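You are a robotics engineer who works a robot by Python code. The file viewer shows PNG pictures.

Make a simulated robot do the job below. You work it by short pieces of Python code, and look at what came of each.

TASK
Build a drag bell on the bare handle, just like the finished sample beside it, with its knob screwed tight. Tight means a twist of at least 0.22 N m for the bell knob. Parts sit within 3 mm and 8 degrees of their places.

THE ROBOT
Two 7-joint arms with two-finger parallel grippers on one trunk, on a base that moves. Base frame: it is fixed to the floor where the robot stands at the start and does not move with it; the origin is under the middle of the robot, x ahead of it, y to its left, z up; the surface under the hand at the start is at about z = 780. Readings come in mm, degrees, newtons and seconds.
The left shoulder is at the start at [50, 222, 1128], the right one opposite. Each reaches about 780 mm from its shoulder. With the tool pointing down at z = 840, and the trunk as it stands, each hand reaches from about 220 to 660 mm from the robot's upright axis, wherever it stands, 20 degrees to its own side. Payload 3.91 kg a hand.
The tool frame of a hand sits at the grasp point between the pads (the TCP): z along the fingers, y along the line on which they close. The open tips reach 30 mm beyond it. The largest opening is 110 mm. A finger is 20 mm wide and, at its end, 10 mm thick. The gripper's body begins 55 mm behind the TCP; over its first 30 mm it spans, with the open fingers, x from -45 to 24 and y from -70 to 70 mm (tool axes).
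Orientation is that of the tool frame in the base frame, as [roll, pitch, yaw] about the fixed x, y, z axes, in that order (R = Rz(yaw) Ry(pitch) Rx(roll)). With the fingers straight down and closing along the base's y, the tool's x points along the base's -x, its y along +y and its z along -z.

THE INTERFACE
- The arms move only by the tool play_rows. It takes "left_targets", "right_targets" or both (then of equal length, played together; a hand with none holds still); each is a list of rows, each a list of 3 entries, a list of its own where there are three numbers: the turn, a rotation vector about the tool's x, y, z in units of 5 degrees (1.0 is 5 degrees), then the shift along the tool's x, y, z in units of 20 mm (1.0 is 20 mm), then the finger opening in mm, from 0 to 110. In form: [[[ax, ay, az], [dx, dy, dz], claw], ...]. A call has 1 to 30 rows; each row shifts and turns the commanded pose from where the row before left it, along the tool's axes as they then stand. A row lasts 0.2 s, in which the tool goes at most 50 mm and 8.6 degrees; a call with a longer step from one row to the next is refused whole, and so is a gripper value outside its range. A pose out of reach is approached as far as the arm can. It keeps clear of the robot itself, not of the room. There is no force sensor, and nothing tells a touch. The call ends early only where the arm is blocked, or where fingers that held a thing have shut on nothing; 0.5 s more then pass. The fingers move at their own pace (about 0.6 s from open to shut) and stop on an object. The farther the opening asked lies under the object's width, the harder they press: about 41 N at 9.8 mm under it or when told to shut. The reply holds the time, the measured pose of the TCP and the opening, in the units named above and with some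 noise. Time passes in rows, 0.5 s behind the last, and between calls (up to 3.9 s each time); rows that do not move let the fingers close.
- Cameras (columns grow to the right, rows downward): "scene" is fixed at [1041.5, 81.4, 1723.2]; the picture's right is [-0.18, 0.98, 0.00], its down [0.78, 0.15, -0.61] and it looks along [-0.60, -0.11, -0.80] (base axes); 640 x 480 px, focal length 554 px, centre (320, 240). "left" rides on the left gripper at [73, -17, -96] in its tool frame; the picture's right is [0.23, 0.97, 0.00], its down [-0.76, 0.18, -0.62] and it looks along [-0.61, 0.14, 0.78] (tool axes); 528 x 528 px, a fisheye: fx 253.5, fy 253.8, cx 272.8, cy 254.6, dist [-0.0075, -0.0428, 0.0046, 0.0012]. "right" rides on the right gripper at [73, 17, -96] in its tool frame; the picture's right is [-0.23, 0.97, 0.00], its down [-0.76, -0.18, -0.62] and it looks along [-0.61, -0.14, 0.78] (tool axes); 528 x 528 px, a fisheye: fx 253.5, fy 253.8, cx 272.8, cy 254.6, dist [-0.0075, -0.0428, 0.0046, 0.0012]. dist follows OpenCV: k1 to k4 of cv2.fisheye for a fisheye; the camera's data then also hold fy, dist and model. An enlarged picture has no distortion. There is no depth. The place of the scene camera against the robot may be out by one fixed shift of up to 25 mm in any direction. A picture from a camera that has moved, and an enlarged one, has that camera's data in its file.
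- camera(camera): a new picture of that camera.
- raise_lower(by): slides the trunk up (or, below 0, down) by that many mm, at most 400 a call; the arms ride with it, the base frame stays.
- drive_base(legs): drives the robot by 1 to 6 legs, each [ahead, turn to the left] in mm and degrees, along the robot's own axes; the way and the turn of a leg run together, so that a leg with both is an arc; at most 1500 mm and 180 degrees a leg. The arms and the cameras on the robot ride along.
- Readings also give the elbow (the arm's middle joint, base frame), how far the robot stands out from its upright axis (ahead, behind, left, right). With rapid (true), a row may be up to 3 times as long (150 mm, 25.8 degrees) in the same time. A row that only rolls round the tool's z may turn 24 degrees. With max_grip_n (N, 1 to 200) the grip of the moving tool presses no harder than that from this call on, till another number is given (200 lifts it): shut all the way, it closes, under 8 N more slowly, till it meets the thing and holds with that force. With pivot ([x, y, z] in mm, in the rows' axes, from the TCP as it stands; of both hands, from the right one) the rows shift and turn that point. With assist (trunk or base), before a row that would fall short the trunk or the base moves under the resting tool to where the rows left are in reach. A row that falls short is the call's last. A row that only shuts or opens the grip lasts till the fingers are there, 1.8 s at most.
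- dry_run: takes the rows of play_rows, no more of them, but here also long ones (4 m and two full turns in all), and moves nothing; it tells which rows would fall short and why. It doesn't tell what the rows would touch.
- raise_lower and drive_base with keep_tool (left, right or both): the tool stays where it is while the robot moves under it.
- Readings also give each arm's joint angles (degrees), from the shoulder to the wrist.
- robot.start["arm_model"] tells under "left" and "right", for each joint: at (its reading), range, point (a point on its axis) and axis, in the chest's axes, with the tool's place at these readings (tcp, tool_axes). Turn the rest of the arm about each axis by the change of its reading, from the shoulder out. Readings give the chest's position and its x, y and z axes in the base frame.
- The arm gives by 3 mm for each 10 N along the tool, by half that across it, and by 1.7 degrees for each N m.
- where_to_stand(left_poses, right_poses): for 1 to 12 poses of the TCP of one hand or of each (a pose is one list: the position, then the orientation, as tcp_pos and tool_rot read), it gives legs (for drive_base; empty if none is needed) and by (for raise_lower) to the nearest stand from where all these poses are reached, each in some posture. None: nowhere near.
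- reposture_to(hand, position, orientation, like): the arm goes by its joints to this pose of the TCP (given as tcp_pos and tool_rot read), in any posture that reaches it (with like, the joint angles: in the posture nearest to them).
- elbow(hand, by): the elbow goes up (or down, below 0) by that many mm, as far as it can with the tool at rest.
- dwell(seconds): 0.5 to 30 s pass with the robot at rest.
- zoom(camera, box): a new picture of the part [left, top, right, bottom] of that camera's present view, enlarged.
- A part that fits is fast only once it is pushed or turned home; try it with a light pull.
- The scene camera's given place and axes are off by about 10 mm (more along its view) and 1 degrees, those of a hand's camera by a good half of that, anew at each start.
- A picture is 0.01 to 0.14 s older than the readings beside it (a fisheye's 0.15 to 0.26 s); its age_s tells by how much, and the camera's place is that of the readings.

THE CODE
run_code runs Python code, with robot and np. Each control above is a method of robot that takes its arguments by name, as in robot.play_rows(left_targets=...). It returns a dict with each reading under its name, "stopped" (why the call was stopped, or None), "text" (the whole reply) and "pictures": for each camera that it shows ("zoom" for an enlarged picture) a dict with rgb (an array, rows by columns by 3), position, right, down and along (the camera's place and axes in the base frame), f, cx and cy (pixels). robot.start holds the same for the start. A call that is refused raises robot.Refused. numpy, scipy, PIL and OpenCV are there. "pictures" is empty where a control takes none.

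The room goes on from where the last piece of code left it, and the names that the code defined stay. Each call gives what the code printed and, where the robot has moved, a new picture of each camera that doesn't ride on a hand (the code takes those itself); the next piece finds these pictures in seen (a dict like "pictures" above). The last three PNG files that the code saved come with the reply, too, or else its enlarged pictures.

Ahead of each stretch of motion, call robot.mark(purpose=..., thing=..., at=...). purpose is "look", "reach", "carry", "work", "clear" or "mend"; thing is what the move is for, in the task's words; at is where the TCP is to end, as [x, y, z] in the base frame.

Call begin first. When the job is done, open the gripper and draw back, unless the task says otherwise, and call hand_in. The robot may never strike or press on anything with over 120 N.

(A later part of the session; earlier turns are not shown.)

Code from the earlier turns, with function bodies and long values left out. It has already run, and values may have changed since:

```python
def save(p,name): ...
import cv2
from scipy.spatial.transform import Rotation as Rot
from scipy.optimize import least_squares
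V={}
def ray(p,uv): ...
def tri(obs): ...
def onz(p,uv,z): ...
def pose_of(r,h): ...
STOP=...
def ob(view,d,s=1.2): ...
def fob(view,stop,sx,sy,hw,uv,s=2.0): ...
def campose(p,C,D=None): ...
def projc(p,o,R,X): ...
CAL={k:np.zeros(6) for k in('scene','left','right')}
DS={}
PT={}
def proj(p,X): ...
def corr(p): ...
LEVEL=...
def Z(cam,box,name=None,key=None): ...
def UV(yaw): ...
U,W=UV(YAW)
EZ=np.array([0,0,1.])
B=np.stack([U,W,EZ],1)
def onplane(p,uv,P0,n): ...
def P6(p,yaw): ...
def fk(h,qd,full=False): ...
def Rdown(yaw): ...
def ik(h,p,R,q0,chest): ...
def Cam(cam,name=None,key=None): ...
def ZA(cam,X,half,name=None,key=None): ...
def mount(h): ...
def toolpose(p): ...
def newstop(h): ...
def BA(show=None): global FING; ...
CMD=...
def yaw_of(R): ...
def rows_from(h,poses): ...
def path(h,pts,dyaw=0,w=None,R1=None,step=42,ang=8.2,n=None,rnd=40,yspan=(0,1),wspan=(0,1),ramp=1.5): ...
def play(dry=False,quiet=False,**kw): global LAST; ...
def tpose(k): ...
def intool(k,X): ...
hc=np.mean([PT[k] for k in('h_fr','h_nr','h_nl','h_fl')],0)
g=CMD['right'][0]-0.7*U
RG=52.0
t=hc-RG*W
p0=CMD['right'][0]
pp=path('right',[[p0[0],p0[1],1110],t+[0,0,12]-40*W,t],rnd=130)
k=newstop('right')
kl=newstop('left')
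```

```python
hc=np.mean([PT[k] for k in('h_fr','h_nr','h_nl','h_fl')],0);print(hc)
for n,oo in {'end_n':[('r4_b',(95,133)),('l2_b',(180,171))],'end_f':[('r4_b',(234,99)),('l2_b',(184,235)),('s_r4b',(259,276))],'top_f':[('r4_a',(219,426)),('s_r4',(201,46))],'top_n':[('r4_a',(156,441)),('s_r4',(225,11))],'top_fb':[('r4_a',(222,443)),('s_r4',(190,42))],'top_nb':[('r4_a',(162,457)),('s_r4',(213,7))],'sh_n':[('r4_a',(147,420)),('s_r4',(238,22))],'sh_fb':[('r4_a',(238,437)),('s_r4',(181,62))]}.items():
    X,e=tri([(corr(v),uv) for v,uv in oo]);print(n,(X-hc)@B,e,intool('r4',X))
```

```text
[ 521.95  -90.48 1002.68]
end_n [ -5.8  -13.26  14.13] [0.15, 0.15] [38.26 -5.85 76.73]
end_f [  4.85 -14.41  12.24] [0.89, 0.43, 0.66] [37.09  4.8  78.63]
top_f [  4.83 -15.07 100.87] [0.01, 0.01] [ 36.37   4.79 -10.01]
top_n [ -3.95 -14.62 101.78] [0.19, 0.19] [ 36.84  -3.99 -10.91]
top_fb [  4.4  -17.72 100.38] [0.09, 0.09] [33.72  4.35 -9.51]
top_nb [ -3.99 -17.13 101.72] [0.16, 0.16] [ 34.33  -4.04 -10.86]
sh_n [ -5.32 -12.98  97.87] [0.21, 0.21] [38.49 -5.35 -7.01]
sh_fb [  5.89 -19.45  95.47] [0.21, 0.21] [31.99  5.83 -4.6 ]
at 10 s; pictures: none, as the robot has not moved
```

```python
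def edge_res(view,uv,A,Bp):
    a,b=proj(view,np.array([A,Bp]));d=(b-a)/np.linalg.norm(b-a);e=np.array(uv)-a;return d[0]*e[1]-d[1]*e[0]
def subpix(view,uv,dirv,half=5,along=6):
    im=V[view]['rgb'].astype(np.float32);d=np.array(dirv,float);d/=np.linalg.norm(d);n=np.array([-d[1],d[0]])
    s=np.arange(-half,half+.01,.25);a=np.arange(-along,along+1)
    G=np.array(uv)[None,None]+s[:,None,None]*n+a[None,:,None]*d
    pr=cv2.remap(im,G[...,0].astype(np.float32),G[...,1].astype(np.float32),cv2.INTER_LINEAR).mean(1)
    from scipy.ndimage import gaussian_filter1d
    g=np.linalg.norm(gaussian_filter1d(pr,3,axis=0,order=1),axis=1);return np.array(uv)+n*s[np.argmax(g)],g.max()*4
# edges: (sy, outer?) 
E=[('r4_b',(62,225),-1,1),('r4_b',(10,365),-1,1),('r4_a',(153,405),-1,1),('r4_b',(222,190),1,1),('r4_b',(173,480),1,1),('r4_b',(248,230),1,0),
   ('s_r4b',(204,180),1,0),('s_r4b',(182,30),1,0),('s_r4',(186,95),1,0),('s_r4b',(252,200),1,1),('s_r4b',(232,30),1,1),('s_r4',(202,100),1,1),('s_r4b',(309,130),-1,1),('s_r4b',(296,20),-1,1),('s_r4',(242,50),-1,1),
   ('l2_b',(120,303),1,1),('l2_b',(20,370),1,1),('l2_a',(40,395),1,1),('l2_b',(100,216),-1,1),('l2_b',(20,268),-1,1),('l2_a',(30,345),-1,1),('l2_b',(60,187),-1,0),('l2_a',(30,310),-1,0)]
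tt,RR=tpose('r4')
def footline(x,sy,o,tt,RR):
    xo,y0,a,b,w,th,tw=x
    return [tt+RR@np.array([xo-(0 if o else th)+a*(z-35)/57.3-sy*w/2*tw/57.3,y0+sy*w/2+b*(z-35)/57.3,z]) for z in(-5,75)]
x0=np.array([38.5,0,0,0,12,6,0]);E2=[]
for v,uv,sy,o in E:
    a,b=proj(v,np.array(footline(x0,sy,o,tt,RR)));u2,g=subpix(v,uv,b-a,4);E2.append((v,u2,sy,o))
f=lambda x:np.array([edge_res(v,uv,*footline(x,sy,o,tt,RR))/V[v]['f']*np.linalg.norm(V[v]['position']-hc) for v,uv,sy,o in E2]+[x[6]*.2])
s=least_squares(f,x0);print(s.x,s.fun);FX=s.x
for z in (-5,80):
    c=tt+RR@np.array([FX[0]-FX[5]/2+FX[2]*(z-35)/57.3,FX[1]+FX[3]*(z-35)/57.3,z]);print(z,(c-hc)@B)
print('hub yaw',np.degrees(np.arctan2(*(PT['h_fr']+PT['h_fl']-PT['h_nr']-PT['h_nl'])[1::-1])),np.degrees(np.arctan2(*(PT['h_nl']+PT['h_fl']-PT['h_nr']-PT['h_fr'])[1::-1])),'tool',Rot.from_matrix(RR).as_euler('xyz',degrees=True))
for n,oo in {'hb_nr':[('r1_hubtop',(53,46)),('r0_hubtop',(108,5)),('l1_hub',(276,280))],'hb_nl':[('r1_hubtop',(273,44)),('l1_hub',(367,319)),('s_hub',(421,266))]}.items():
    X,e=tri([(corr(v),uv) for v,uv in oo]);print(n,(X-hc)@B,e)
```

```text
[38.3   0.36  0.14 -0.35 12.03  5.6   0.64] [ 0.15  0.07 -0.1   0.02 -0.52 -0.12 -0.09 -0.17 -0.2   0.08 -0.11  1.65  0.03 -0.04 -0.18  0.08  0.11  0.12 -0.    0.03  0.26 -0.16 -0.15  0.13]
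-5 [  0.65 -16.05  95.86]
80 [  0.14 -15.89  10.86]
hub yaw -12.55642125922131 76.92432000855202 tool [180.     0.04  77.38]
hb_nr [-22.68 -21.87 -87.42] [0.33, 0.7, 0.42]
hb_nl [-21.8   21.35 -89.26] [0.45, 0.44, 0.22]
at 10 s; pictures: none, as the robot has not moved
```

```python
p0=CMD['right'][0].copy();t1=p0+1.1*W-0.2*U-6*EZ;t2=t1-16*EZ
robot.mark(purpose='carry',thing='first yellow fin',at=(t1-96*EZ).tolist())
R_=CMD['right'][1]
r=play(right=[(t1,R_,0),(t1-8*EZ,R_,0),(t2,R_,0)])
k=newstop('right');print(k,STOP[k][0])
Z('right',[200,80,330,230],'z1.png',k+'_a')
Z('scene',[232,212,312,272],'z2.png','s_'+k);
```

```text
right 3 rows t 11.2 pos [ 509.3 -140.1 1082.5] err [-1.2 -0.4 10.5] roterr [ 0.69 -0.57  0.05] w 3.2 q [123.6, 40.4, -102.5, 109.7, -63.1, 90.2, -10.4] chest [126.6, 0.9, 1128.9]
r5 [ 509.64 -139.97 1081.78]
at 11 s; pictures: scene, z1.png, z2.png
```

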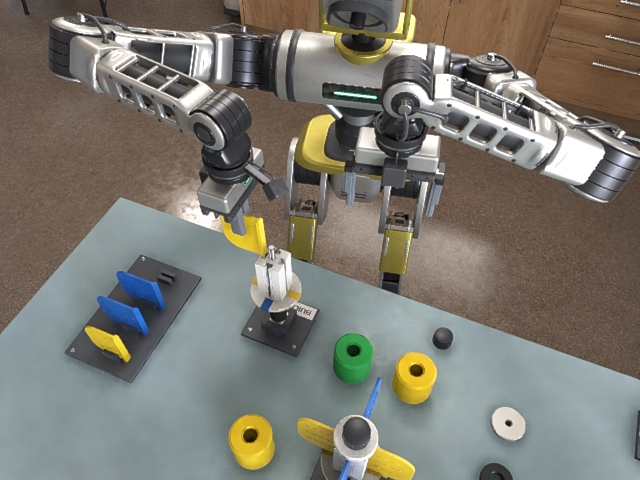

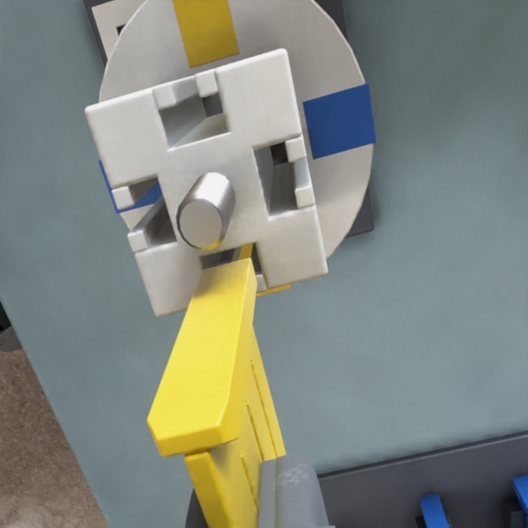

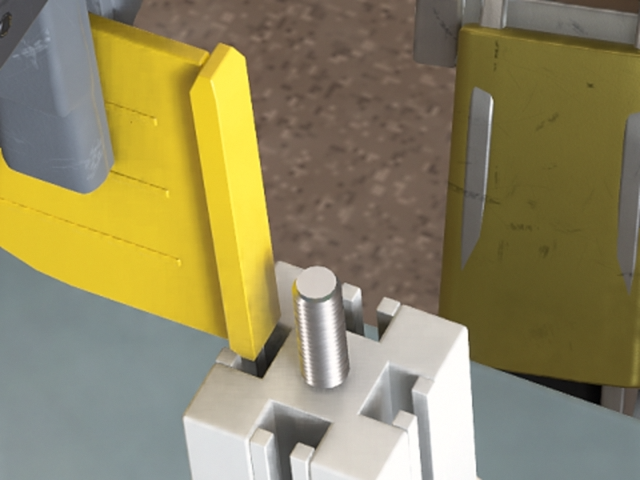

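```python
kl=newstop('left')
Z('right',[236,135,286,185],'z1.png','r5_b')
Z('scene',[252,243,280,264],'z2.png','s_r5b')
Z('left',[88,192,118,222],'z3.png',kl+'_b');
```

```text
at 11 s; pictures: z1.png, z2.png, z3.png
```

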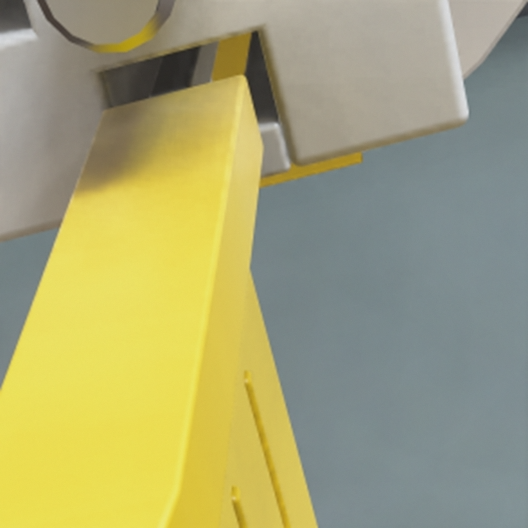

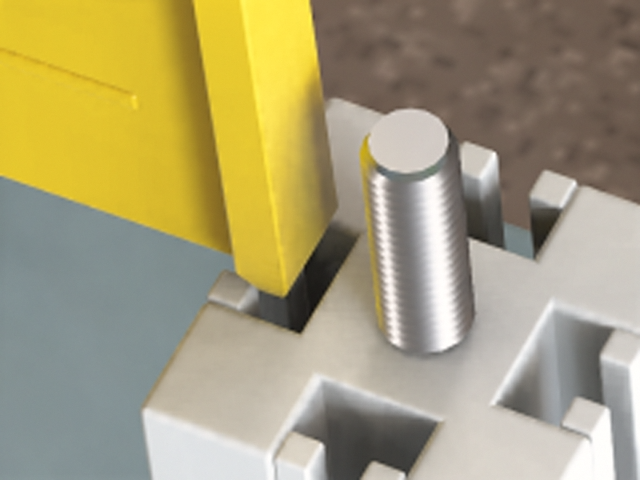

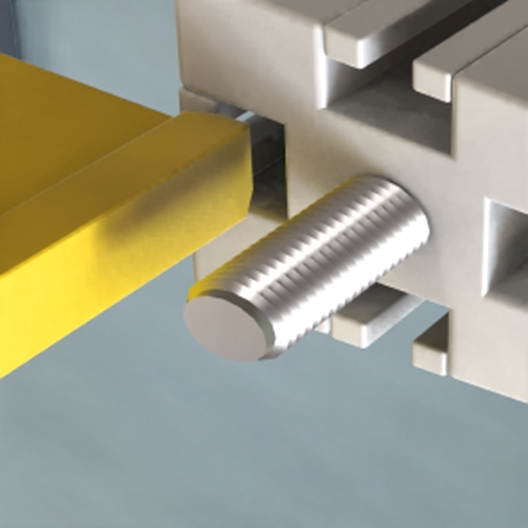

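```python
def top(v,L,z=None):
    q=corr(v)
    for n,uv in L.items():print(v,n,((onz(q,uv,hc[2] if z is None else z)-hc)@B)[:2])
top('s_r5b',{'foot f back':(240,279),'foot f outer':(285,297),'sR_f':(301,333),'lip in':(224,270),'h_fr':(142,408),'sF_r':(317,374),'sF_l':(444,422),'sL_f':(495,404),'sL_n':(554,300),'sN_l':(536,262)})
top('s_r4b',{'sR_f':(293,378),'lip in':(216,314),'h_fr':(133,452),'sF_r':(309,418),'sF_l':(435,466),'sL_f':(486,447),'sL_n':(545,343),'sN_l':(527,305)})
top('r5_b',{'foot n outer':(106,110),'foot f outer':(245,74),'sR_n':(96,72),'sR_f':(261,29),'h_fr':(469,118),'lip in':(279,120),'lip out':(291,168),'foot back f':(263,155)})
top(kl+'_b',{'foot n outer':(248,124),'foot n back':(219,115),'foot f outer':(253,190),'sR_n':(286,123),'sR_f':(288,220),'sN_r':(327,107),'sN_l':(453,159)})
print(STOP[kl][0])
```

```text
s_r5b foot f back [  3.08 -18.76]
s_r5b foot f outer [  3.31 -13.5 ]
s_r5b sR_f [ 6.72 -9.97]
s_r5b lip in [  2.71 -20.78]
s_r5b h_fr [ 21.43 -20.57]
s_r5b sF_r [10.67 -6.18]
s_r5b sF_l [10.95  8.29]
s_r5b sL_f [ 6.91 12.06]
s_r5b sL_n [-7.18 11.93]
s_r5b sN_l [-10.8    8.15]
s_r4b sR_f [  6.7  -10.89]
s_r4b lip in [  2.58 -21.77]
s_r4b h_fr [ 21.35 -21.64]
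s_r4b sF_r [10.54 -7.15]
s_r4b sF_l [10.86  7.24]
s_r4b sL_f [ 6.71 10.95]
s_r4b sL_n [-7.39 10.81]
s_r4b sN_l [-11.01   7.03]
r5_b foot n outer [ -6.95 -12.46]
r5_b foot f outer [  4.95 -12.49]
r5_b sR_n [-6.86 -9.53]
r5_b sR_f [ 7.09 -9.58]
r5_b h_fr [ 22.14 -20.01]
r5_b lip in [  6.76 -16.51]
r5_b lip out [  6.79 -20.36]
r5_b foot back f [  4.76 -18.83]
l3_b foot n outer [ -6.24 -15.05]
l3_b foot n back [ -6.01 -18.07]
l3_b foot f outer [  2.72 -14.86]
l3_b sR_n [ -8.29 -11.03]
l3_b sR_f [  5.22 -11.19]
l3_b sN_r [-12.51  -6.65]
l3_b sN_l [-11.85   6.73]
[ 457.83   84.67 1123.86]
at 11 s; pictures: none, as the robot has not moved
```

```python
HM={k:(PT[k]-hc)@B for k in LEVEL[4]+['stud']}
a_,b_,c_=21.7,10.9,6.9
HM={'h_fr':(a_,-a_,0),'h_nr':(-a_,-a_,0),'h_nl':(-a_,a_,0),'h_fl':(a_,a_,0),'sF_r':(b_,-c_,0),'sF_l':(b_,c_,0),'sN_r':(-b_,-c_,0),'sN_l':(-b_,c_,0),'sL_f':(c_,b_,0),'sL_n':(-c_,b_,0),'sR_f':(c_,-b_,0),'sR_n':(-c_,-b_,0),'stud':(0,0,30)}
HM={k:np.array(v,float) for k,v in HM.items()}
# foot corner: (sx outer=+1, sy, level) level 0 top end,1 top shoulder,2 bottom shoulder,3 bottom end
def footpt(S,sx,sy,l):
    w,th,H,tl,tw,tt_=S
    e=l in(0,3);z=[-H/2,-H/2+tl,H/2-tl,H/2][l]
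    return np.array([sx*(th/2-e*tt_),sy*(w/2-e*tw),z])
def footT(G,p):return G[:3]+Rot.from_rotvec(np.radians(G[3:6])).apply(p)
CO=[('r4_a',(219,426),1,1,0),('r4_a',(156,441),1,-1,0),('r4_a',(222,443),-1,1,0),('r4_a',(162,457),-1,-1,0),('r4_a',(147,420),1,-1,1),('r4_a',(238,437),-1,1,1),
('r4_b',(95,133),1,-1,2),('r4_b',(235,99),1,1,2),('r4_b',(254,172),-1,1,2),
('s_r4',(201,46),1,1,0),('s_r4',(225,11),1,-1,0),('s_r4',(190,42),-1,1,0),('s_r4',(213,7),-1,-1,0),('s_r4',(238,22),1,-1,1),('s_r4',(181,62),-1,1,1),
('s_r4b',(214,252),-1,1,2),('s_r4b',(259,276),1,1,2),('s_r4b',(316,187),1,-1,2),
('l2_b',(108,158),-1,-1,2),('l2_b',(152,162),-1,-1,3),('l2_b',(180,171),1,-1,3),('l2_b',(184,235),1,1,3),('l2_b',(180,263),1,1,2),('l2_a',(18,408),1,1,1)]
def f(x):
    G,S=x[:6],x[6:];r=[]
    for v,uv,sx,sy,l in CO:r+=list((proj(v,tt+RR@footT(G,footpt(S,sx,sy,l)))[0]-uv)/V[v]['f']*np.linalg.norm(V[v]['position']-hc))
    for v,uv,sy,o in E2:r.append(edge_res(v,uv,*[tt+RR@footT(G,footpt(S,2*o-1,sy,l)) for l in(1,2)])/V[v]['f']*np.linalg.norm(V[v]['position']-hc))
    return np.array(r)
s=least_squares(f,[35.5,0,35,0,0,0,12,6,90,5,1.3,1.3],loss='soft_l1',f_scale=.2);print(s.x,s.fun);G1,SH=s.x[:6],s.x[6:]
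bot=footT(G1,np.array([0,0,SH[2]/2]));print('bottom in tool',bot,'r4',(tt+RR@bot-hc)@B)
def locate(k,obs,prior=(3,3,3,.12,.12,.12)):
    def f(e):
        D={k:e};r=[(projc(V[v],*campose(V[v],CAL,D),hc+B@HM[n])[0]-uv)/V[v]['f']*180/.15 for v,d in obs.items() for n,uv in d.items()]
        return np.concatenate(r+[e/prior])
    s=least_squares(f,np.zeros(6),loss='soft_l1');DS[k]=s.x;print(k,'corr',s.x,'rms',np.sqrt((s.fun[:-6]**2).mean()))
locate('r5',{'r5_a':{'h_nl':(84,108),'h_fl':(287,48),'h_fr':(327,272),'h_nr':(155,317),'sL_n':(168,149),'sL_f':(230,132),'sF_l':(252,148),'sF_r':(269,215),'stud':(199,223)},'r5_b':{'sR_n':(96,72),'sR_f':(261,29),'h_fr':(469,119)}})
t5,R5=tpose('r5');print('r5 bottom',(t5+R5@bot-hc)@B)
```

```text
[35.5   0.32 34.21  0.16  0.08  0.2  11.83  5.72 89.79  4.36  1.46  1.59] [-0.09 -0.08 -0.02 -0.33  0.59 -0.11  0.09 -0.21 -0.08 -0.61  0.34 -0.13 -0.11  0.15  0.09 -0.1   0.05  0.05  0.18 -0.29 -0.27 -0.   -0.05 -0.31
 -0.29 -0.02 -0.26  0.23 -0.06 -0.74 -0.15  0.35  0.44 -0.26  0.01 -0.01  0.15  0.01  0.21 -0.4  -0.15 -0.36 -0.02 -0.   -0.79  0.73 -0.35  0.1
  0.02  0.07  0.05  0.18  0.07 -0.05 -0.1  -0.11 -0.04  0.16  0.06  1.92 -0.08 -0.1  -0.11  0.02  0.08  0.22 -0.15 -0.1   0.25 -0.14  0.07]
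bottom in tool [35.56  0.19 79.1 ] r4 [  0.24 -15.94  11.76]
r5 corr [-0.44 -1.48 -0.93 -0.06  0.1   0.07] rms 1.9079808341201956
r5 bottom [ -0.75 -15.97  -0.47]
at 11 s; pictures: none, as the robot has not moved
```

```python
t=CMD['right'][0].copy();t[2]=1085
robot.mark(purpose='mend',thing='first yellow fin',at=t.tolist())
r=play(right=[(t,R_,0)])
def look3(lbox=[88,192,118,222],rbox=[200,80,330,230],sbox=[250,240,292,272]):
    k=newstop('right');kl=newstop('left');print(k,STOP[k][0],kl,STOP[kl][0])
    Z('right',rbox,'z1.png',k+'_a');Z('scene',sbox,'z2.png','s_'+k);Z('left',lbox,'z3.png',kl+'_b');return k,kl
k,kl=look3(rbox=[210,85,310,185])
```

```text
right 1 rows t 11.8 pos [ 509.6 -140.3 1085.7] err [-0.9 -0.6  0.7] roterr [-0.1   0.02  0.05] w 3.2 q [125.2, 39.5, -103.7, 108.9, -61.6, 90.7, -11.0] chest [128.1, -0.4, 1128.2]
r6 [ 510.52 -140.14 1085.67] l4 [ 459.11   85.97 1124.09]
at 12 s; pictures: scene, z1.png, z2.png, z3.png
```

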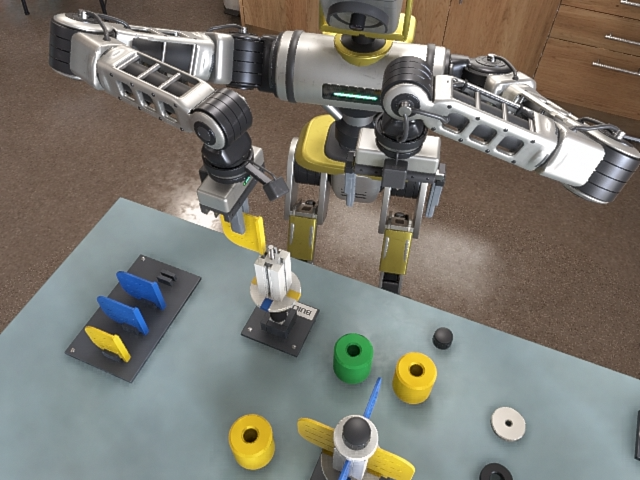

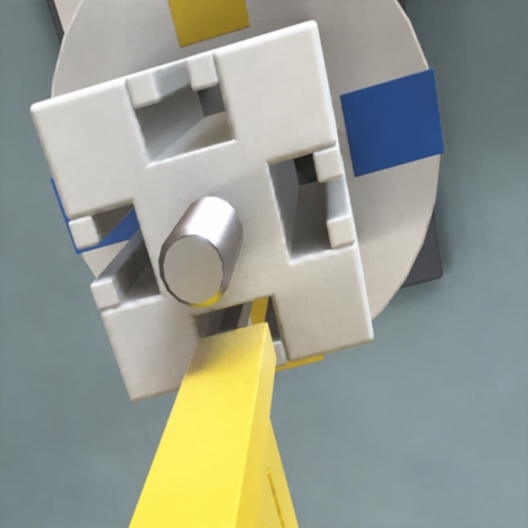

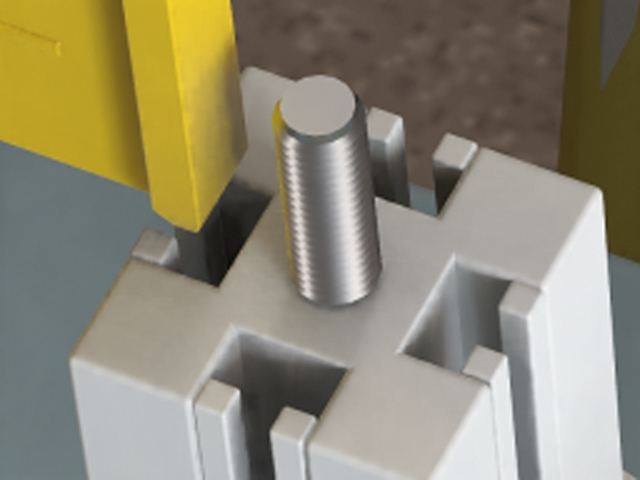

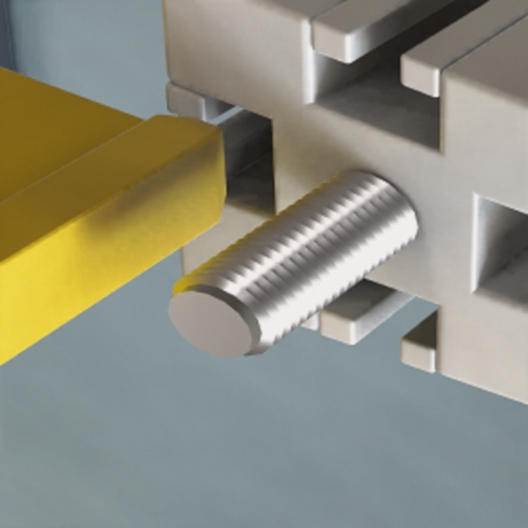

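```python
locate('r6',{'r6_a':{'h_nl':(30,105),'h_fl':(316,19),'h_fr':(373,339),'h_nr':(131,402),'sL_n':(149,164),'sL_f':(235,140),'sF_l':(267,163),'sF_r':(290,258),'stud':(192,268),'sR_f':(272,293),'sR_n':(192,315),'sN_r':(161,294)}})
locate('l4',{'l4_b':{'sN_r':(314,102),'sN_l':(441,154),'sR_n':(273,118),'sR_f':(276,217),'sL_n':(473,194),'sL_f':(472,293),'stud':(211,322)}},prior=(1.5,1.5,1.5,.12,.12,.12))
t6,R6=tpose('r6');print('r6 bottom',(t6+R6@bot-hc)@B)
def fitfoot(k,G,CO):
    t,R=tpose(k)
    f=lambda d:np.concatenate([(proj(v,d+t+R@footT(G,footpt(SH,sx,sy,l)))[0]-uv)/V[v]['f']*np.linalg.norm(V[v]['position']-hc) for v,uv,sx,sy,l in CO]+[d*.02])
    s=least_squares(f,np.zeros(3));b=(s.x+t+R@footT(G,np.array([0,0,SH[2]/2]))-hc)@B;print('shift',s.x@B,'res',s.fun[:-3],'bottom',b);return b
fitfoot('r6',G1,[('r6_a',(199,339),1,-1,2),('r6_a',(266,322),1,1,2),('s_r6',(155,215),-1,1,2),('s_r6',(194,231),1,1,2),('s_r6',(246,150),1,-1,2),('l4_b',(151,115),-1,-1,2),('l4_b',(190,116),-1,-1,3),('l4_b',(221,127),1,-1,3),('l4_b',(226,193),1,1,3),('l4_b',(222,222),1,1,2)])
top('r6_a',{'L lip n in':(160,101),'L lip n in2':(135,107),'L lip f in':(194,89),'L lip f in2':(217,84),'F lip l':(320,182),'F lip l2':(313,153),'F lip r':(326,222),'F lip r2':(331,248),'N lip l':(99,243),'N lip l2':(91,216),'N lip r':(111,276),'N lip r2':(119,302)},z=hc[2]-1)
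```

```text
r6 corr [-0.22 -0.93 -2.31  0.04  0.02  0.05] rms 1.4424213634362502
l4 corr [-0.21  0.14  0.12 -0.03  0.02  0.05] rms 1.1459276734635673
r6 bottom [ -0.41 -16.42   1.54]
shift [-0.09  0.13  0.88] res [-0.57  0.17 -0.   -0.02 -0.35  0.27  0.54  0.35  0.2   0.35  0.27  0.02  0.78  0.19 -0.17 -0.09 -0.36 -0.2  -1.06  0.2 ] bottom [ -0.5  -16.29   2.42]
r6_a L lip n in [-2.74 17.76]
r6_a L lip n in2 [-6.62 17.92]
r6_a L lip f in [ 2.64 17.99]
r6_a L lip f in2 [ 6.14 17.78]
r6_a F lip l [18.14  2.38]
r6_a F lip l2 [17.96  6.29]
r6_a F lip r [17.82 -3.1 ]
r6_a F lip r2 [17.78 -6.83]
r6_a N lip l [-18.48   2.36]
r6_a N lip l2 [-18.32   6.19]
r6_a N lip r [-18.32  -2.55]
r6_a N lip r2 [-18.43  -6.51]
at 12 s; pictures: none, as the robot has not moved
```

```python
t=CMD['right'][0]+1.85*W+.45*U
robot.mark(purpose='mend',thing='first yellow fin',at=t.tolist())
r=play(right=[(t,R_,0)])
k,kl=look3(rbox=[210,85,310,185])
```

```text
right 1 rows t 12.3 pos [ 512.  -137.1 1085.4] err [0.65 0.89 0.4 ] roterr [-0.1   0.02  0.05] w 3.2 q [125.1, 39.0, -103.7, 108.4, -61.6, 90.6, -11.0] chest [128.4, -0.3, 1128.4]
r7 [ 511.88 -139.17 1085.53] l5 [ 459.32   85.95 1123.99]
at 12 s; pictures: scene, z1.png, z2.png, z3.png
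```

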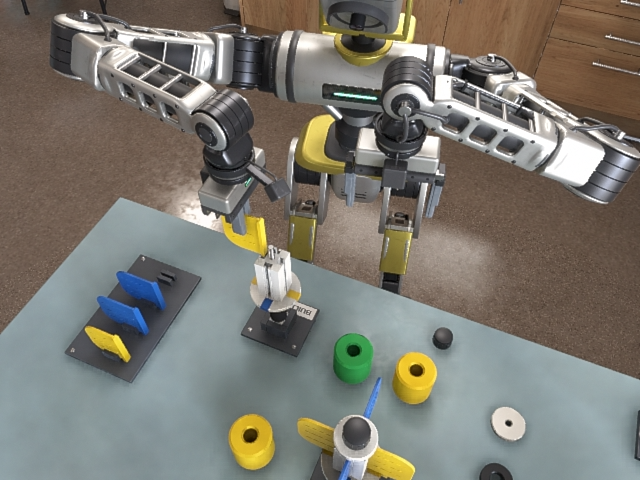

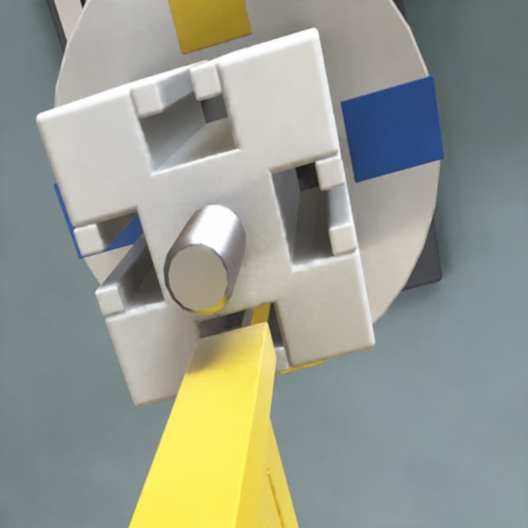

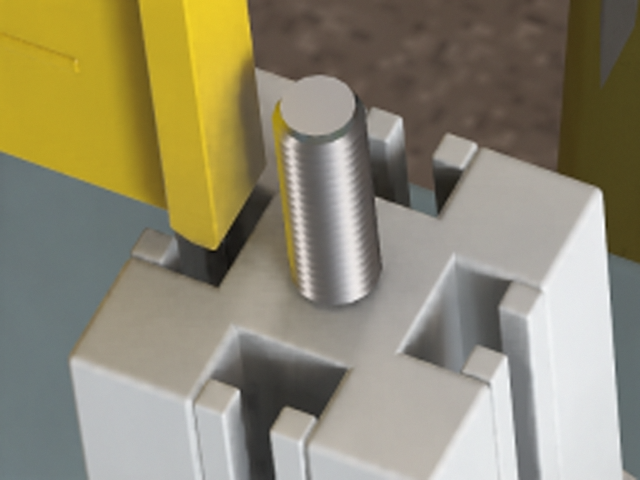

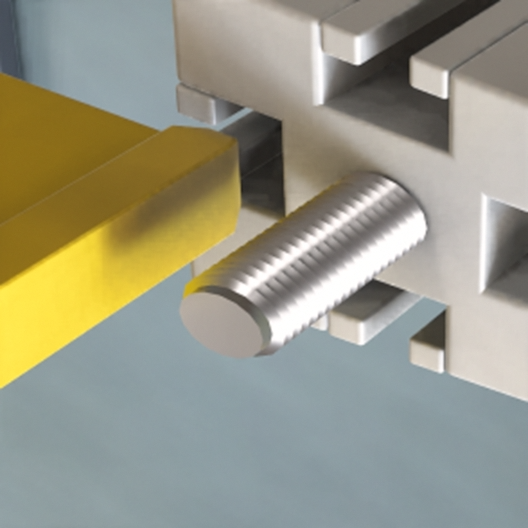

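```python
locate('r7',{'r7_a':{'h_nl':(36,116),'h_fl':(317,27),'h_fr':(375,346),'h_nr':(136,406),'sL_n':(153,172),'sL_f':(238,148),'sF_l':(269,171),'sF_r':(293,266),'stud':(197,279),'sR_f':(275,300),'sR_n':(197,322),'sN_r':(165,301)}})
locate('l5',{'l5_b':{'sN_r':(325,105),'sN_l':(449,156),'sR_n':(283,121),'sR_f':(285,219),'sL_n':(481,194),'sL_f':(481,294),'stud':(222,325)}},prior=(1.5,1.5,1.5,.12,.12,.12))
t6,R6=tpose('r7');print('r7 bottom',(t6+R6@bot-hc)@B)
fitfoot('r7',G1,[('r7_a',(199,339),1,-1,2),('r7_a',(266,322),1,1,2),('s_r7',(172,232),-1,1,2),('s_r7',(214,250),1,1,2),('s_r7',(264,167),1,-1,2),('l5_b',(170,127),-1,-1,2),('l5_b',(208,128),-1,-1,3),('l5_b',(237,138),1,-1,3),('l5_b',(242,203),1,1,3),('l5_b',(237,232),1,1,2)])
```

```text
r7 corr [-1.55 -0.49 -0.94 -0.05  0.1   0.02] rms 1.5142754019134868
l5 corr [-0.69 -0.45  0.66 -0.03  0.    0.02] rms 1.3621861647483309
r7 bottom [ -0.53 -15.07   2.77]
shift [ 0.42  0.01 -0.08] res [ 0.15 -0.12  0.66 -0.3  -1.3  -1.08 -0.73 -1.19 -0.83 -0.98  0.62 -0.1   1.18  0.04  0.51 -0.09  0.23 -0.13 -0.28  0.25] bottom [ -0.11 -15.06   2.69]
at 12 s; pictures: none, as the robot has not moved
```

```python
r=robot.dwell(seconds=0.5);print(r['clock'])
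k,kl=look3(rbox=[210,85,310,185])
```

```text
12.8
r8 [ 511.72 -139.32 1085.38] l6 [ 459.21   85.75 1123.98]
at 13 s; pictures: scene, z1.png, z2.png, z3.png
```

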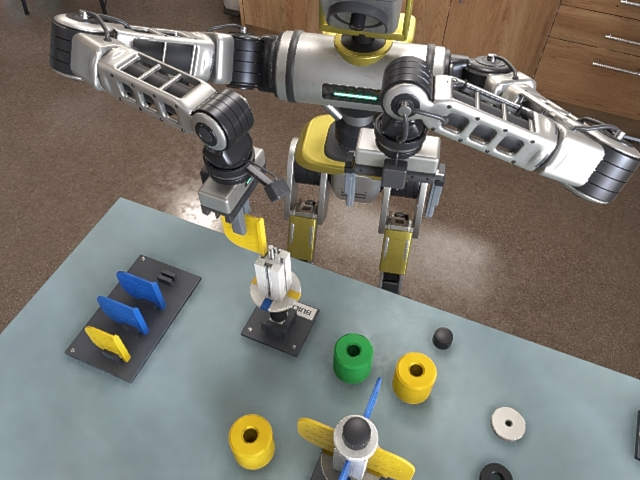

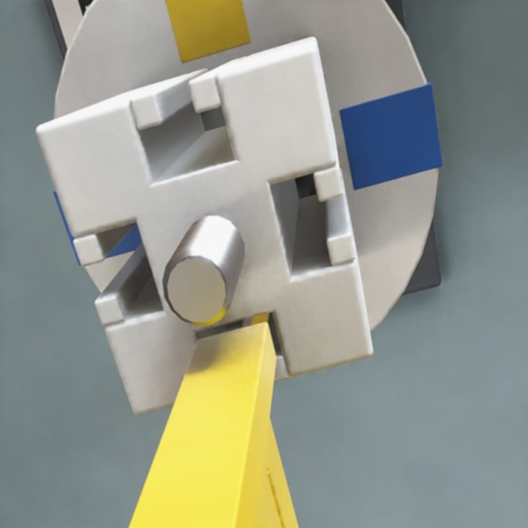

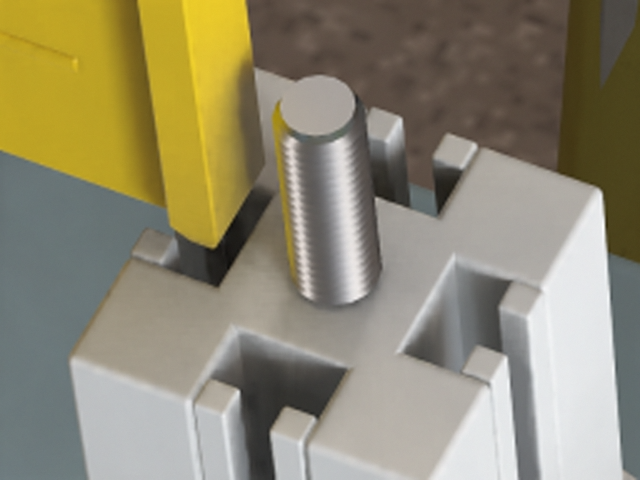

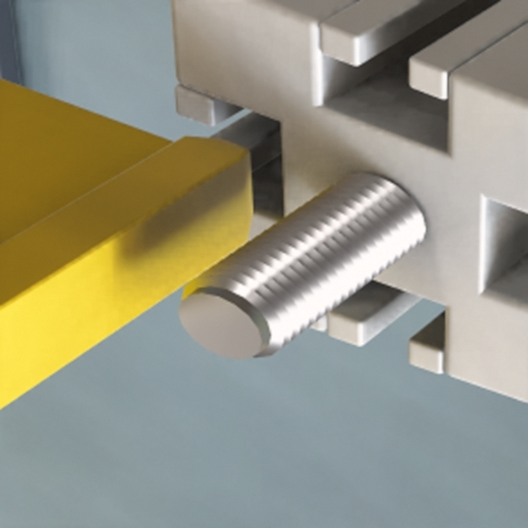

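```python
locate('r8',{'r8_a':{'h_nl':(36,128),'h_fl':(316,36),'h_fr':(373,354),'h_nr':(134,415),'sL_n':(152,183),'sL_f':(237,160),'sF_l':(268,181),'sF_r':(291,275),'stud':(196,290),'sR_f':(273,310),'sR_n':(195,332),'sN_r':(164,312)}})
locate('l6',{'l6_b':{'sN_r':(324,105),'sN_l':(449,156),'sR_n':(282,121),'sR_f':(284,219),'sL_n':(480,194),'sL_f':(480,294),'stud':(221,326)}},prior=(1.5,1.5,1.5,.12,.12,.12))
t6,R6=tpose('r8');print('r8 bottom',(t6+R6@bot-hc)@B)
fitfoot('r8',G1,[('r8_a',(199,339),1,-1,2),('r8_a',(266,322),1,1,2),('s_r8',(171,231),-1,1,2),('s_r8',(213,249),1,1,2),('s_r8',(264,166),1,-1,2),('l6_b',(181,138),-1,-1,2),('l6_b',(220,139),-1,-1,3),('l6_b',(249,150),1,-1,3),('l6_b',(254,215),1,1,3),('l6_b',(249,242),1,1,2)])
```

```text
r8 corr [-0.62  0.75 -1.23 -0.05  0.03  0.  ] rms 2.4052407604045083
l6 corr [-0.43 -0.42  0.39 -0.02 -0.    0.03] rms 1.4032790485452957
r8 bottom [  0.08 -13.77   2.35]
shift [0.47 0.02 0.76] res [ 0.1   0.11  0.67 -0.08 -0.36 -0.32  0.22 -0.44  0.02 -0.22  0.44 -0.06  0.82  0.05  0.14 -0.24 -0.19 -0.31 -0.69  0.38] bottom [  0.54 -13.75   3.11]
at 13 s; pictures: none, as the robot has not moved
```

```python
t=CMD['right'][0]-.65*W-.25*U
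robot.mark(purpose='carry',thing='first yellow fin',at=(t-92*EZ).tolist())
r=play(right=[(t,R_,0),(t-1.5*EZ,R_,0),(t-4.5*EZ,R_,0),(t-8*EZ,R_,0)])
r=robot.dwell(seconds=0.5);print(r['right_tcp_pos'],CMD['right'][0])
k,kl=look3(rbox=[210,85,310,185])
```

```text
right 4 rows t 13.9 pos [ 509.7 -138.5 1081.9] err [-1.26  0.07  4.9 ] roterr [ 0.56 -0.23 -0.05] w 3.2 q [124.7, 39.7, -103.7, 109.4, -62.2, 89.8, -10.6] chest [127.6, -0.5, 1128.6]
[509.7, -138.3, 1081.9] [ 510.96 -138.57 1077.  ]
r9 [ 511.81 -139.74 1080.78] l7 [ 457.01   84.48 1124.75]
at 14 s; pictures: scene, z1.png, z2.png, z3.png
```

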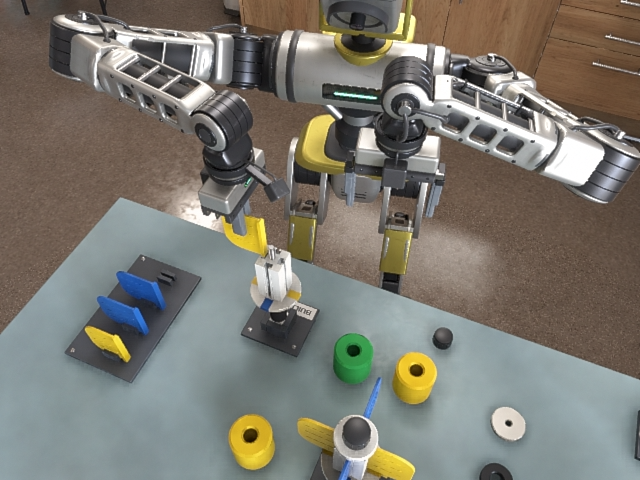

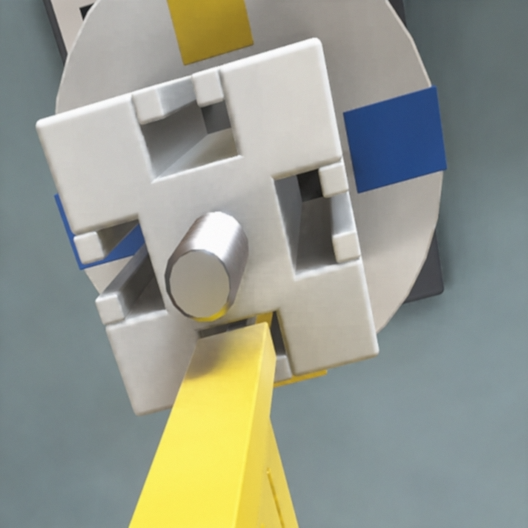

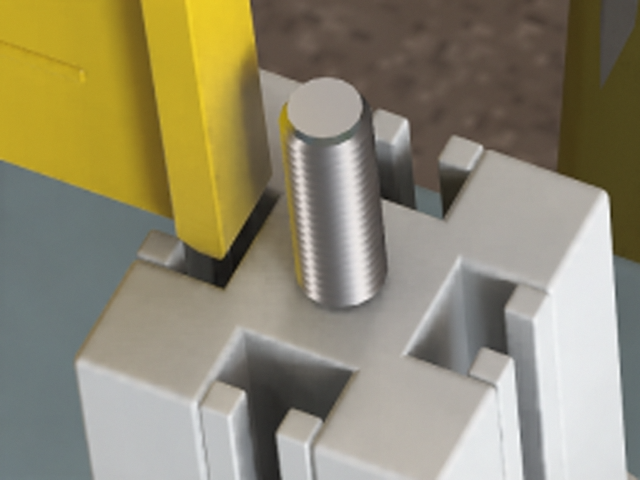

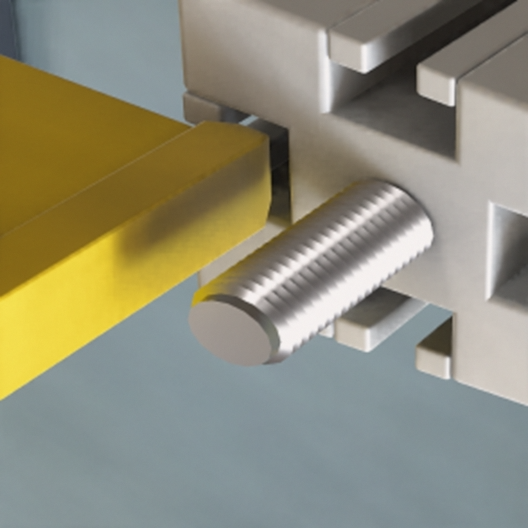

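```python
locate('r9',{'r9_a':{'h_nl':(35,121),'h_fl':(320,37),'h_fr':(380,354),'h_nr':(135,416),'sL_n':(154,180),'sL_f':(242,154),'sF_l':(273,177),'sF_r':(296,274),'stud':(199,283),'sR_f':(279,308),'sR_n':(196,330),'sN_r':(165,311)}})
locate('l7',{'l7_b':{'sN_r':(333,111),'sN_l':(457,162),'sR_n':(289,127),'sR_f':(292,226),'sL_n':(489,201),'sL_f':(488,301),'stud':(232,332)}},prior=(1.5,1.5,1.5,.12,.12,.12))
t6,R6=tpose('r9');print('r9 bottom',(t6+R6@bot-hc)@B)
fitfoot('r9',G1,[('r9_a',(199,339),1,-1,2),('r9_a',(266,322),1,1,2),('l7_b',(201,121),-1,-1,2),('l7_b',(240,123),-1,-1,3),('l7_b',(269,134),1,-1,3),('l7_b',(273,197),1,1,3),('l7_b',(267,225),1,1,2)])
Z('right',[242,136,272,166],'z1.png','r9_b')
Z('scene',[256,246,274,260],'z2.png','s_r9b')
Z('left',[94,194,108,208],'z3.png','l7_c');
```

```text
r9 corr [-2.27  0.02 -0.25  0.09  0.    0.04] rms 1.219958355141377
l7 corr [ 0.83  0.31  0.07  0.03 -0.02  0.05] rms 1.4199402686935132
r9 bottom [ -0.96 -14.45  -0.91]
shift [0.14 0.06 0.97] res [-0.29  0.19  0.27  0.    0.39 -0.03  0.7   0.02 -0.05 -0.27 -0.28 -0.06 -0.66  0.39] bottom [ -0.82 -14.39   0.05]
at 14 s; pictures: z1.png, z2.png, z3.png
```

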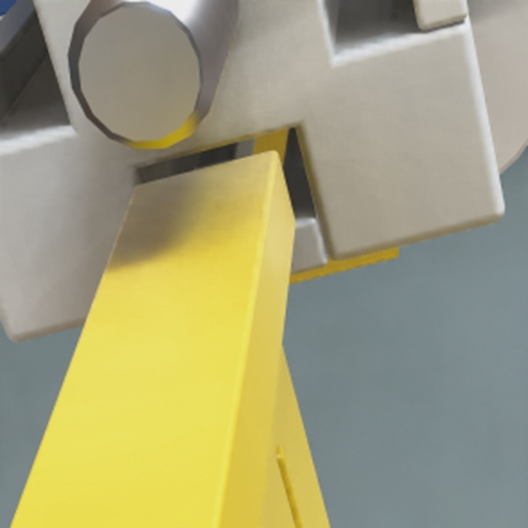

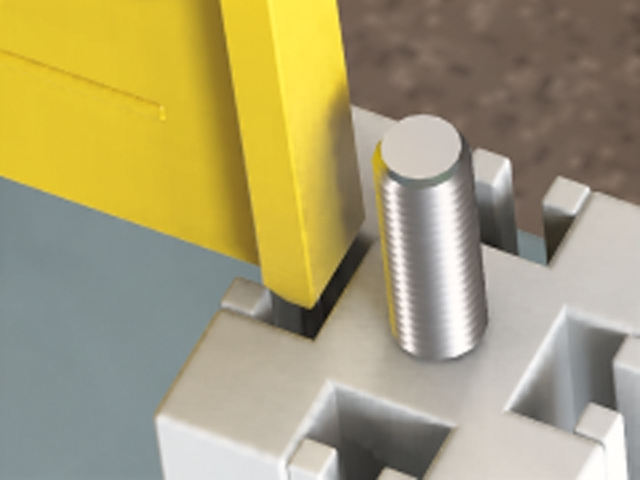

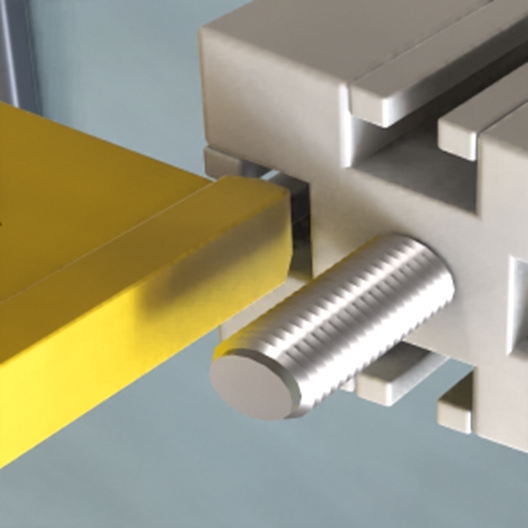

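```python
t=CMD['right'][0].copy();t[2]=1080
robot.mark(purpose='work',thing='first yellow fin',at=(t+U).tolist())
r=play(right=[(t+.3*U,R_,0),(t+1.0*U,R_,0)])
r=robot.dwell(seconds=0.5);print(r['right_tcp_pos'],r['right_tool_rot'],CMD['right'][0])
k,kl=look3(rbox=[210,85,310,185])
```

```text
right 2 rows t 15.1 pos [ 512.4 -139.2 1081.4] err [ 0.47 -0.41  1.4 ] roterr [0.02 0.1  0.15] w 3.2 q [124.6, 39.5, -103.7, 108.8, -62.1, 90.3, -11.1] chest [128.1, -0.4, 1128.4]
[512.4, -139.2, 1081.4] [-179.9, 0.0, 77.4] [ 511.93 -138.79 1080.  ]
r10 [ 511.41 -139.15 1081.53] l8 [ 457.5    84.47 1124.93]
at 16 s; pictures: scene, z1.png, z2.png, z3.png
```

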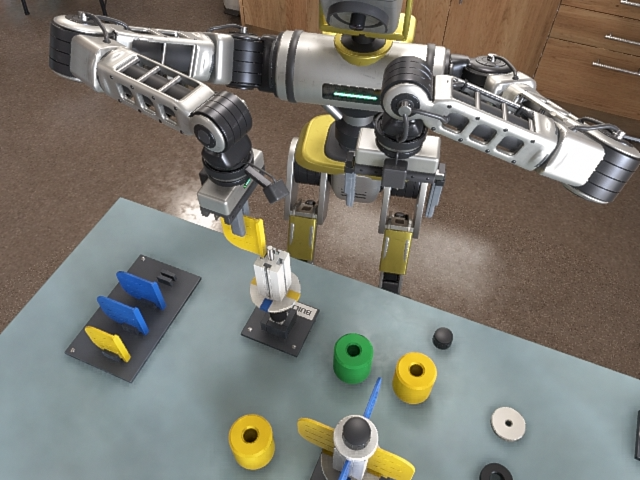

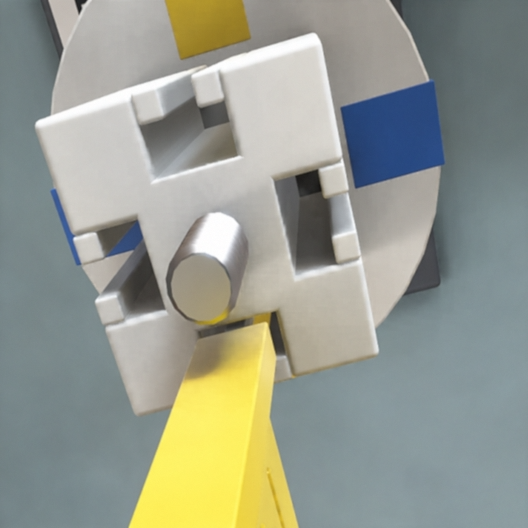

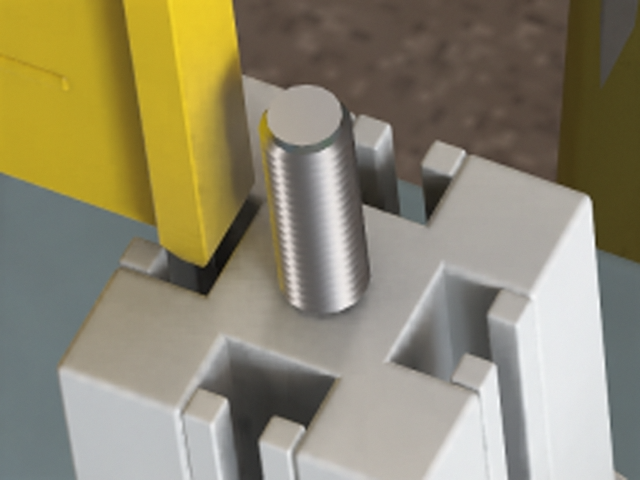

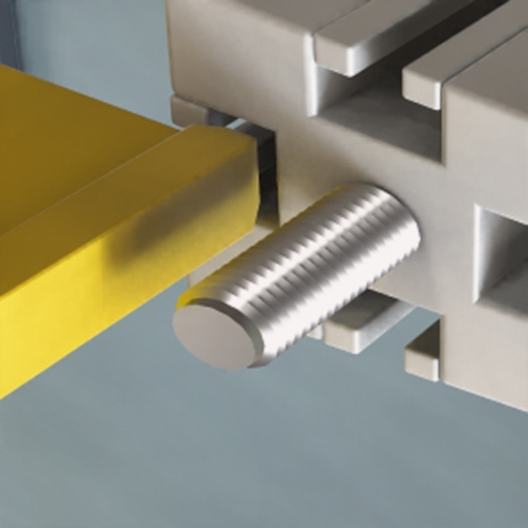

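```python
t=CMD['right'][0]+.4*W;t[2]=1083
robot.mark(purpose='mend',thing='first yellow fin',at=t.tolist())
r=play(right=[(t,R_,0)])
r=robot.dwell(seconds=0.7);print(r['right_tcp_pos'],r['right_tool_rot'],CMD['right'][0])
k,kl=look3(rbox=[210,85,310,185])
```

```text
right 1 rows t 16.1 pos [ 512.6 -138.8 1082.9] err [ 0.58 -0.4  -0.1 ] roterr [-0.15  0.24 -0.05] w 3.2 q [124.7, 39.3, -103.7, 108.7, -62.1, 90.5, -11.0] chest [128.3, -0.4, 1128.3]
[512.5, -138.6, 1083.3] [-179.9, 0.2, 77.2] [ 512.02 -138.4  1083.  ]
r11 [ 511.94 -139.14 1082.65] l9 [ 457.89   85.15 1124.13]
at 17 s; pictures: scene, z1.png, z2.png, z3.png
```

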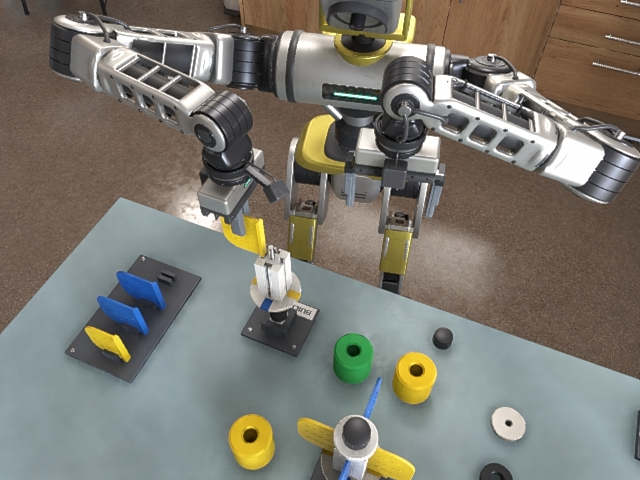

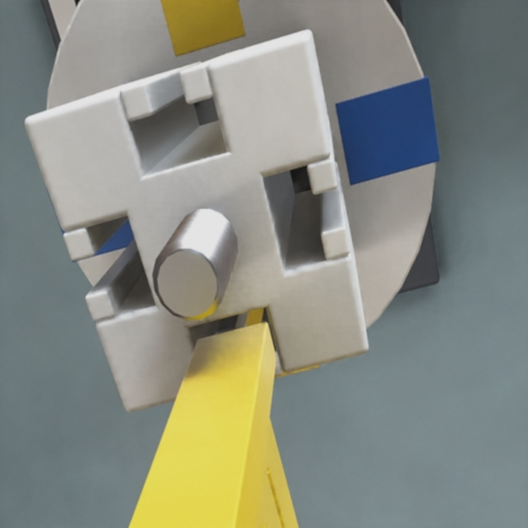

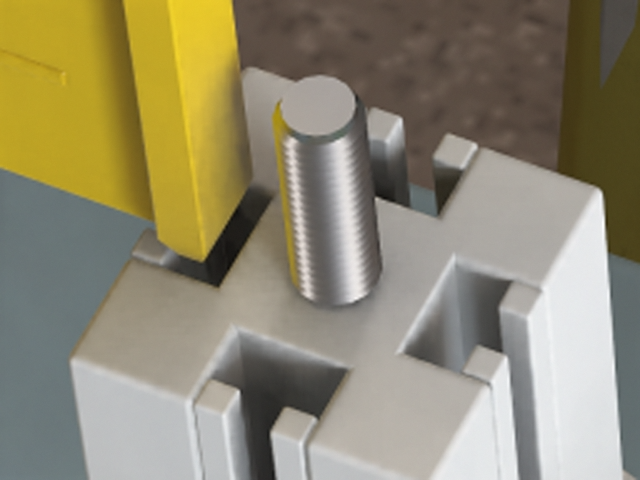

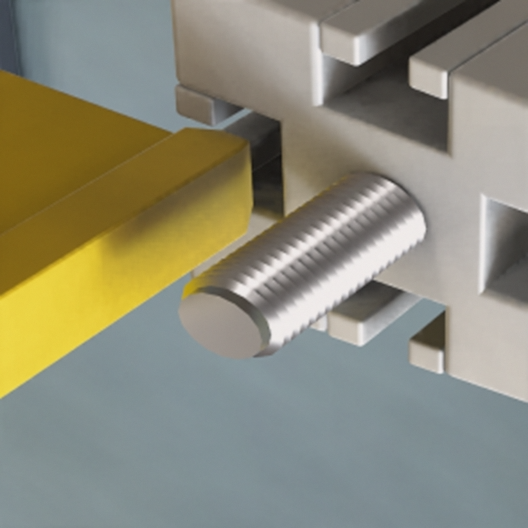

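```python
locate('r11',{'r11_a':{'h_nl':(24,119),'h_fl':(310,28),'h_fr':(368,351),'h_nr':(126,412),'sL_n':(143,177),'sL_f':(231,152),'sF_l':(261,175),'sF_r':(285,270),'stud':(186,283),'sR_f':(268,305),'sR_n':(188,328),'sN_r':(155,307)}})
locate('l9',{'l9_b':{'sN_r':(324,105),'sN_l':(449,156),'sR_n':(282,121),'sR_f':(284,219),'sL_n':(480,194),'sL_f':(480,294),'stud':(221,326)}},prior=(1.5,1.5,1.5,.12,.12,.12))
t6,R6=tpose('r11');print('r11 bottom',(t6+R6@bot-hc)@B)
fitfoot('r11',G1,[('r11_a',(199,339),1,-1,2),('r11_a',(266,322),1,1,2),('s_r11',(158,244),-1,1,2),('s_r11',(202,262),1,1,2),('s_r11',(251,178),1,-1,2),('l9_b',(181,128),-1,-1,2),('l9_b',(220,130),-1,-1,3),('l9_b',(249,141),1,-1,3),('l9_b',(253,204),1,1,3),('l9_b',(249,232),1,1,2)])
```

```text
r11 corr [-0.39 -0.9  -0.74  0.    0.04  0.  ] rms 2.080344769711656
l9 corr [ 0.77  0.34  0.34 -0.01 -0.01  0.07] rms 1.4033049423705797
r11 bottom [  0.7  -15.11   0.11]
shift [ 0.37 -0.1   0.54] res [ 0.06  0.22  0.6   0.03 -0.28 -0.34  0.06 -0.46  0.06 -0.14  0.47  0.02  0.8  -0.01  0.09 -0.31 -0.04 -0.13 -0.68  0.37] bottom [  1.07 -15.21   0.65]
at 17 s; pictures: none, as the robot has not moved
```

```python
t=CMD['right'][0]+.4*W
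robot.mark(purpose='carry',thing='first yellow fin',at=(t-90*EZ).tolist())
r=play(right=[(t-1*EZ,R_,0),(t-2.5*EZ,R_,0),(t-5.5*EZ,R_,0)])
r=robot.dwell(seconds=0.5);print(r['right_tcp_pos'],r['right_tool_rot'],CMD['right'][0])
k,kl=look3(rbox=[210,85,310,185])
```

```text
right 3 rows t 17.8 pos [ 512.2 -139.4 1082.1] err [ 0.09 -1.39  4.6 ] roterr [ 0.29 -0.07 -0.05] w 3.2 q [124.5, 39.5, -103.6, 109.0, -62.4, 90.0, -10.8] chest [127.7, -0.4, 1128.6]
[512.1, -139.3, 1082.1] [179.8, -0.4, 77.2] [ 512.11 -138.01 1077.5 ]
r12 [ 512.07 -138.93 1081.49] l10 [ 457.43   85.15 1124.05]
at 18 s; pictures: scene, z1.png, z2.png, z3.png
```

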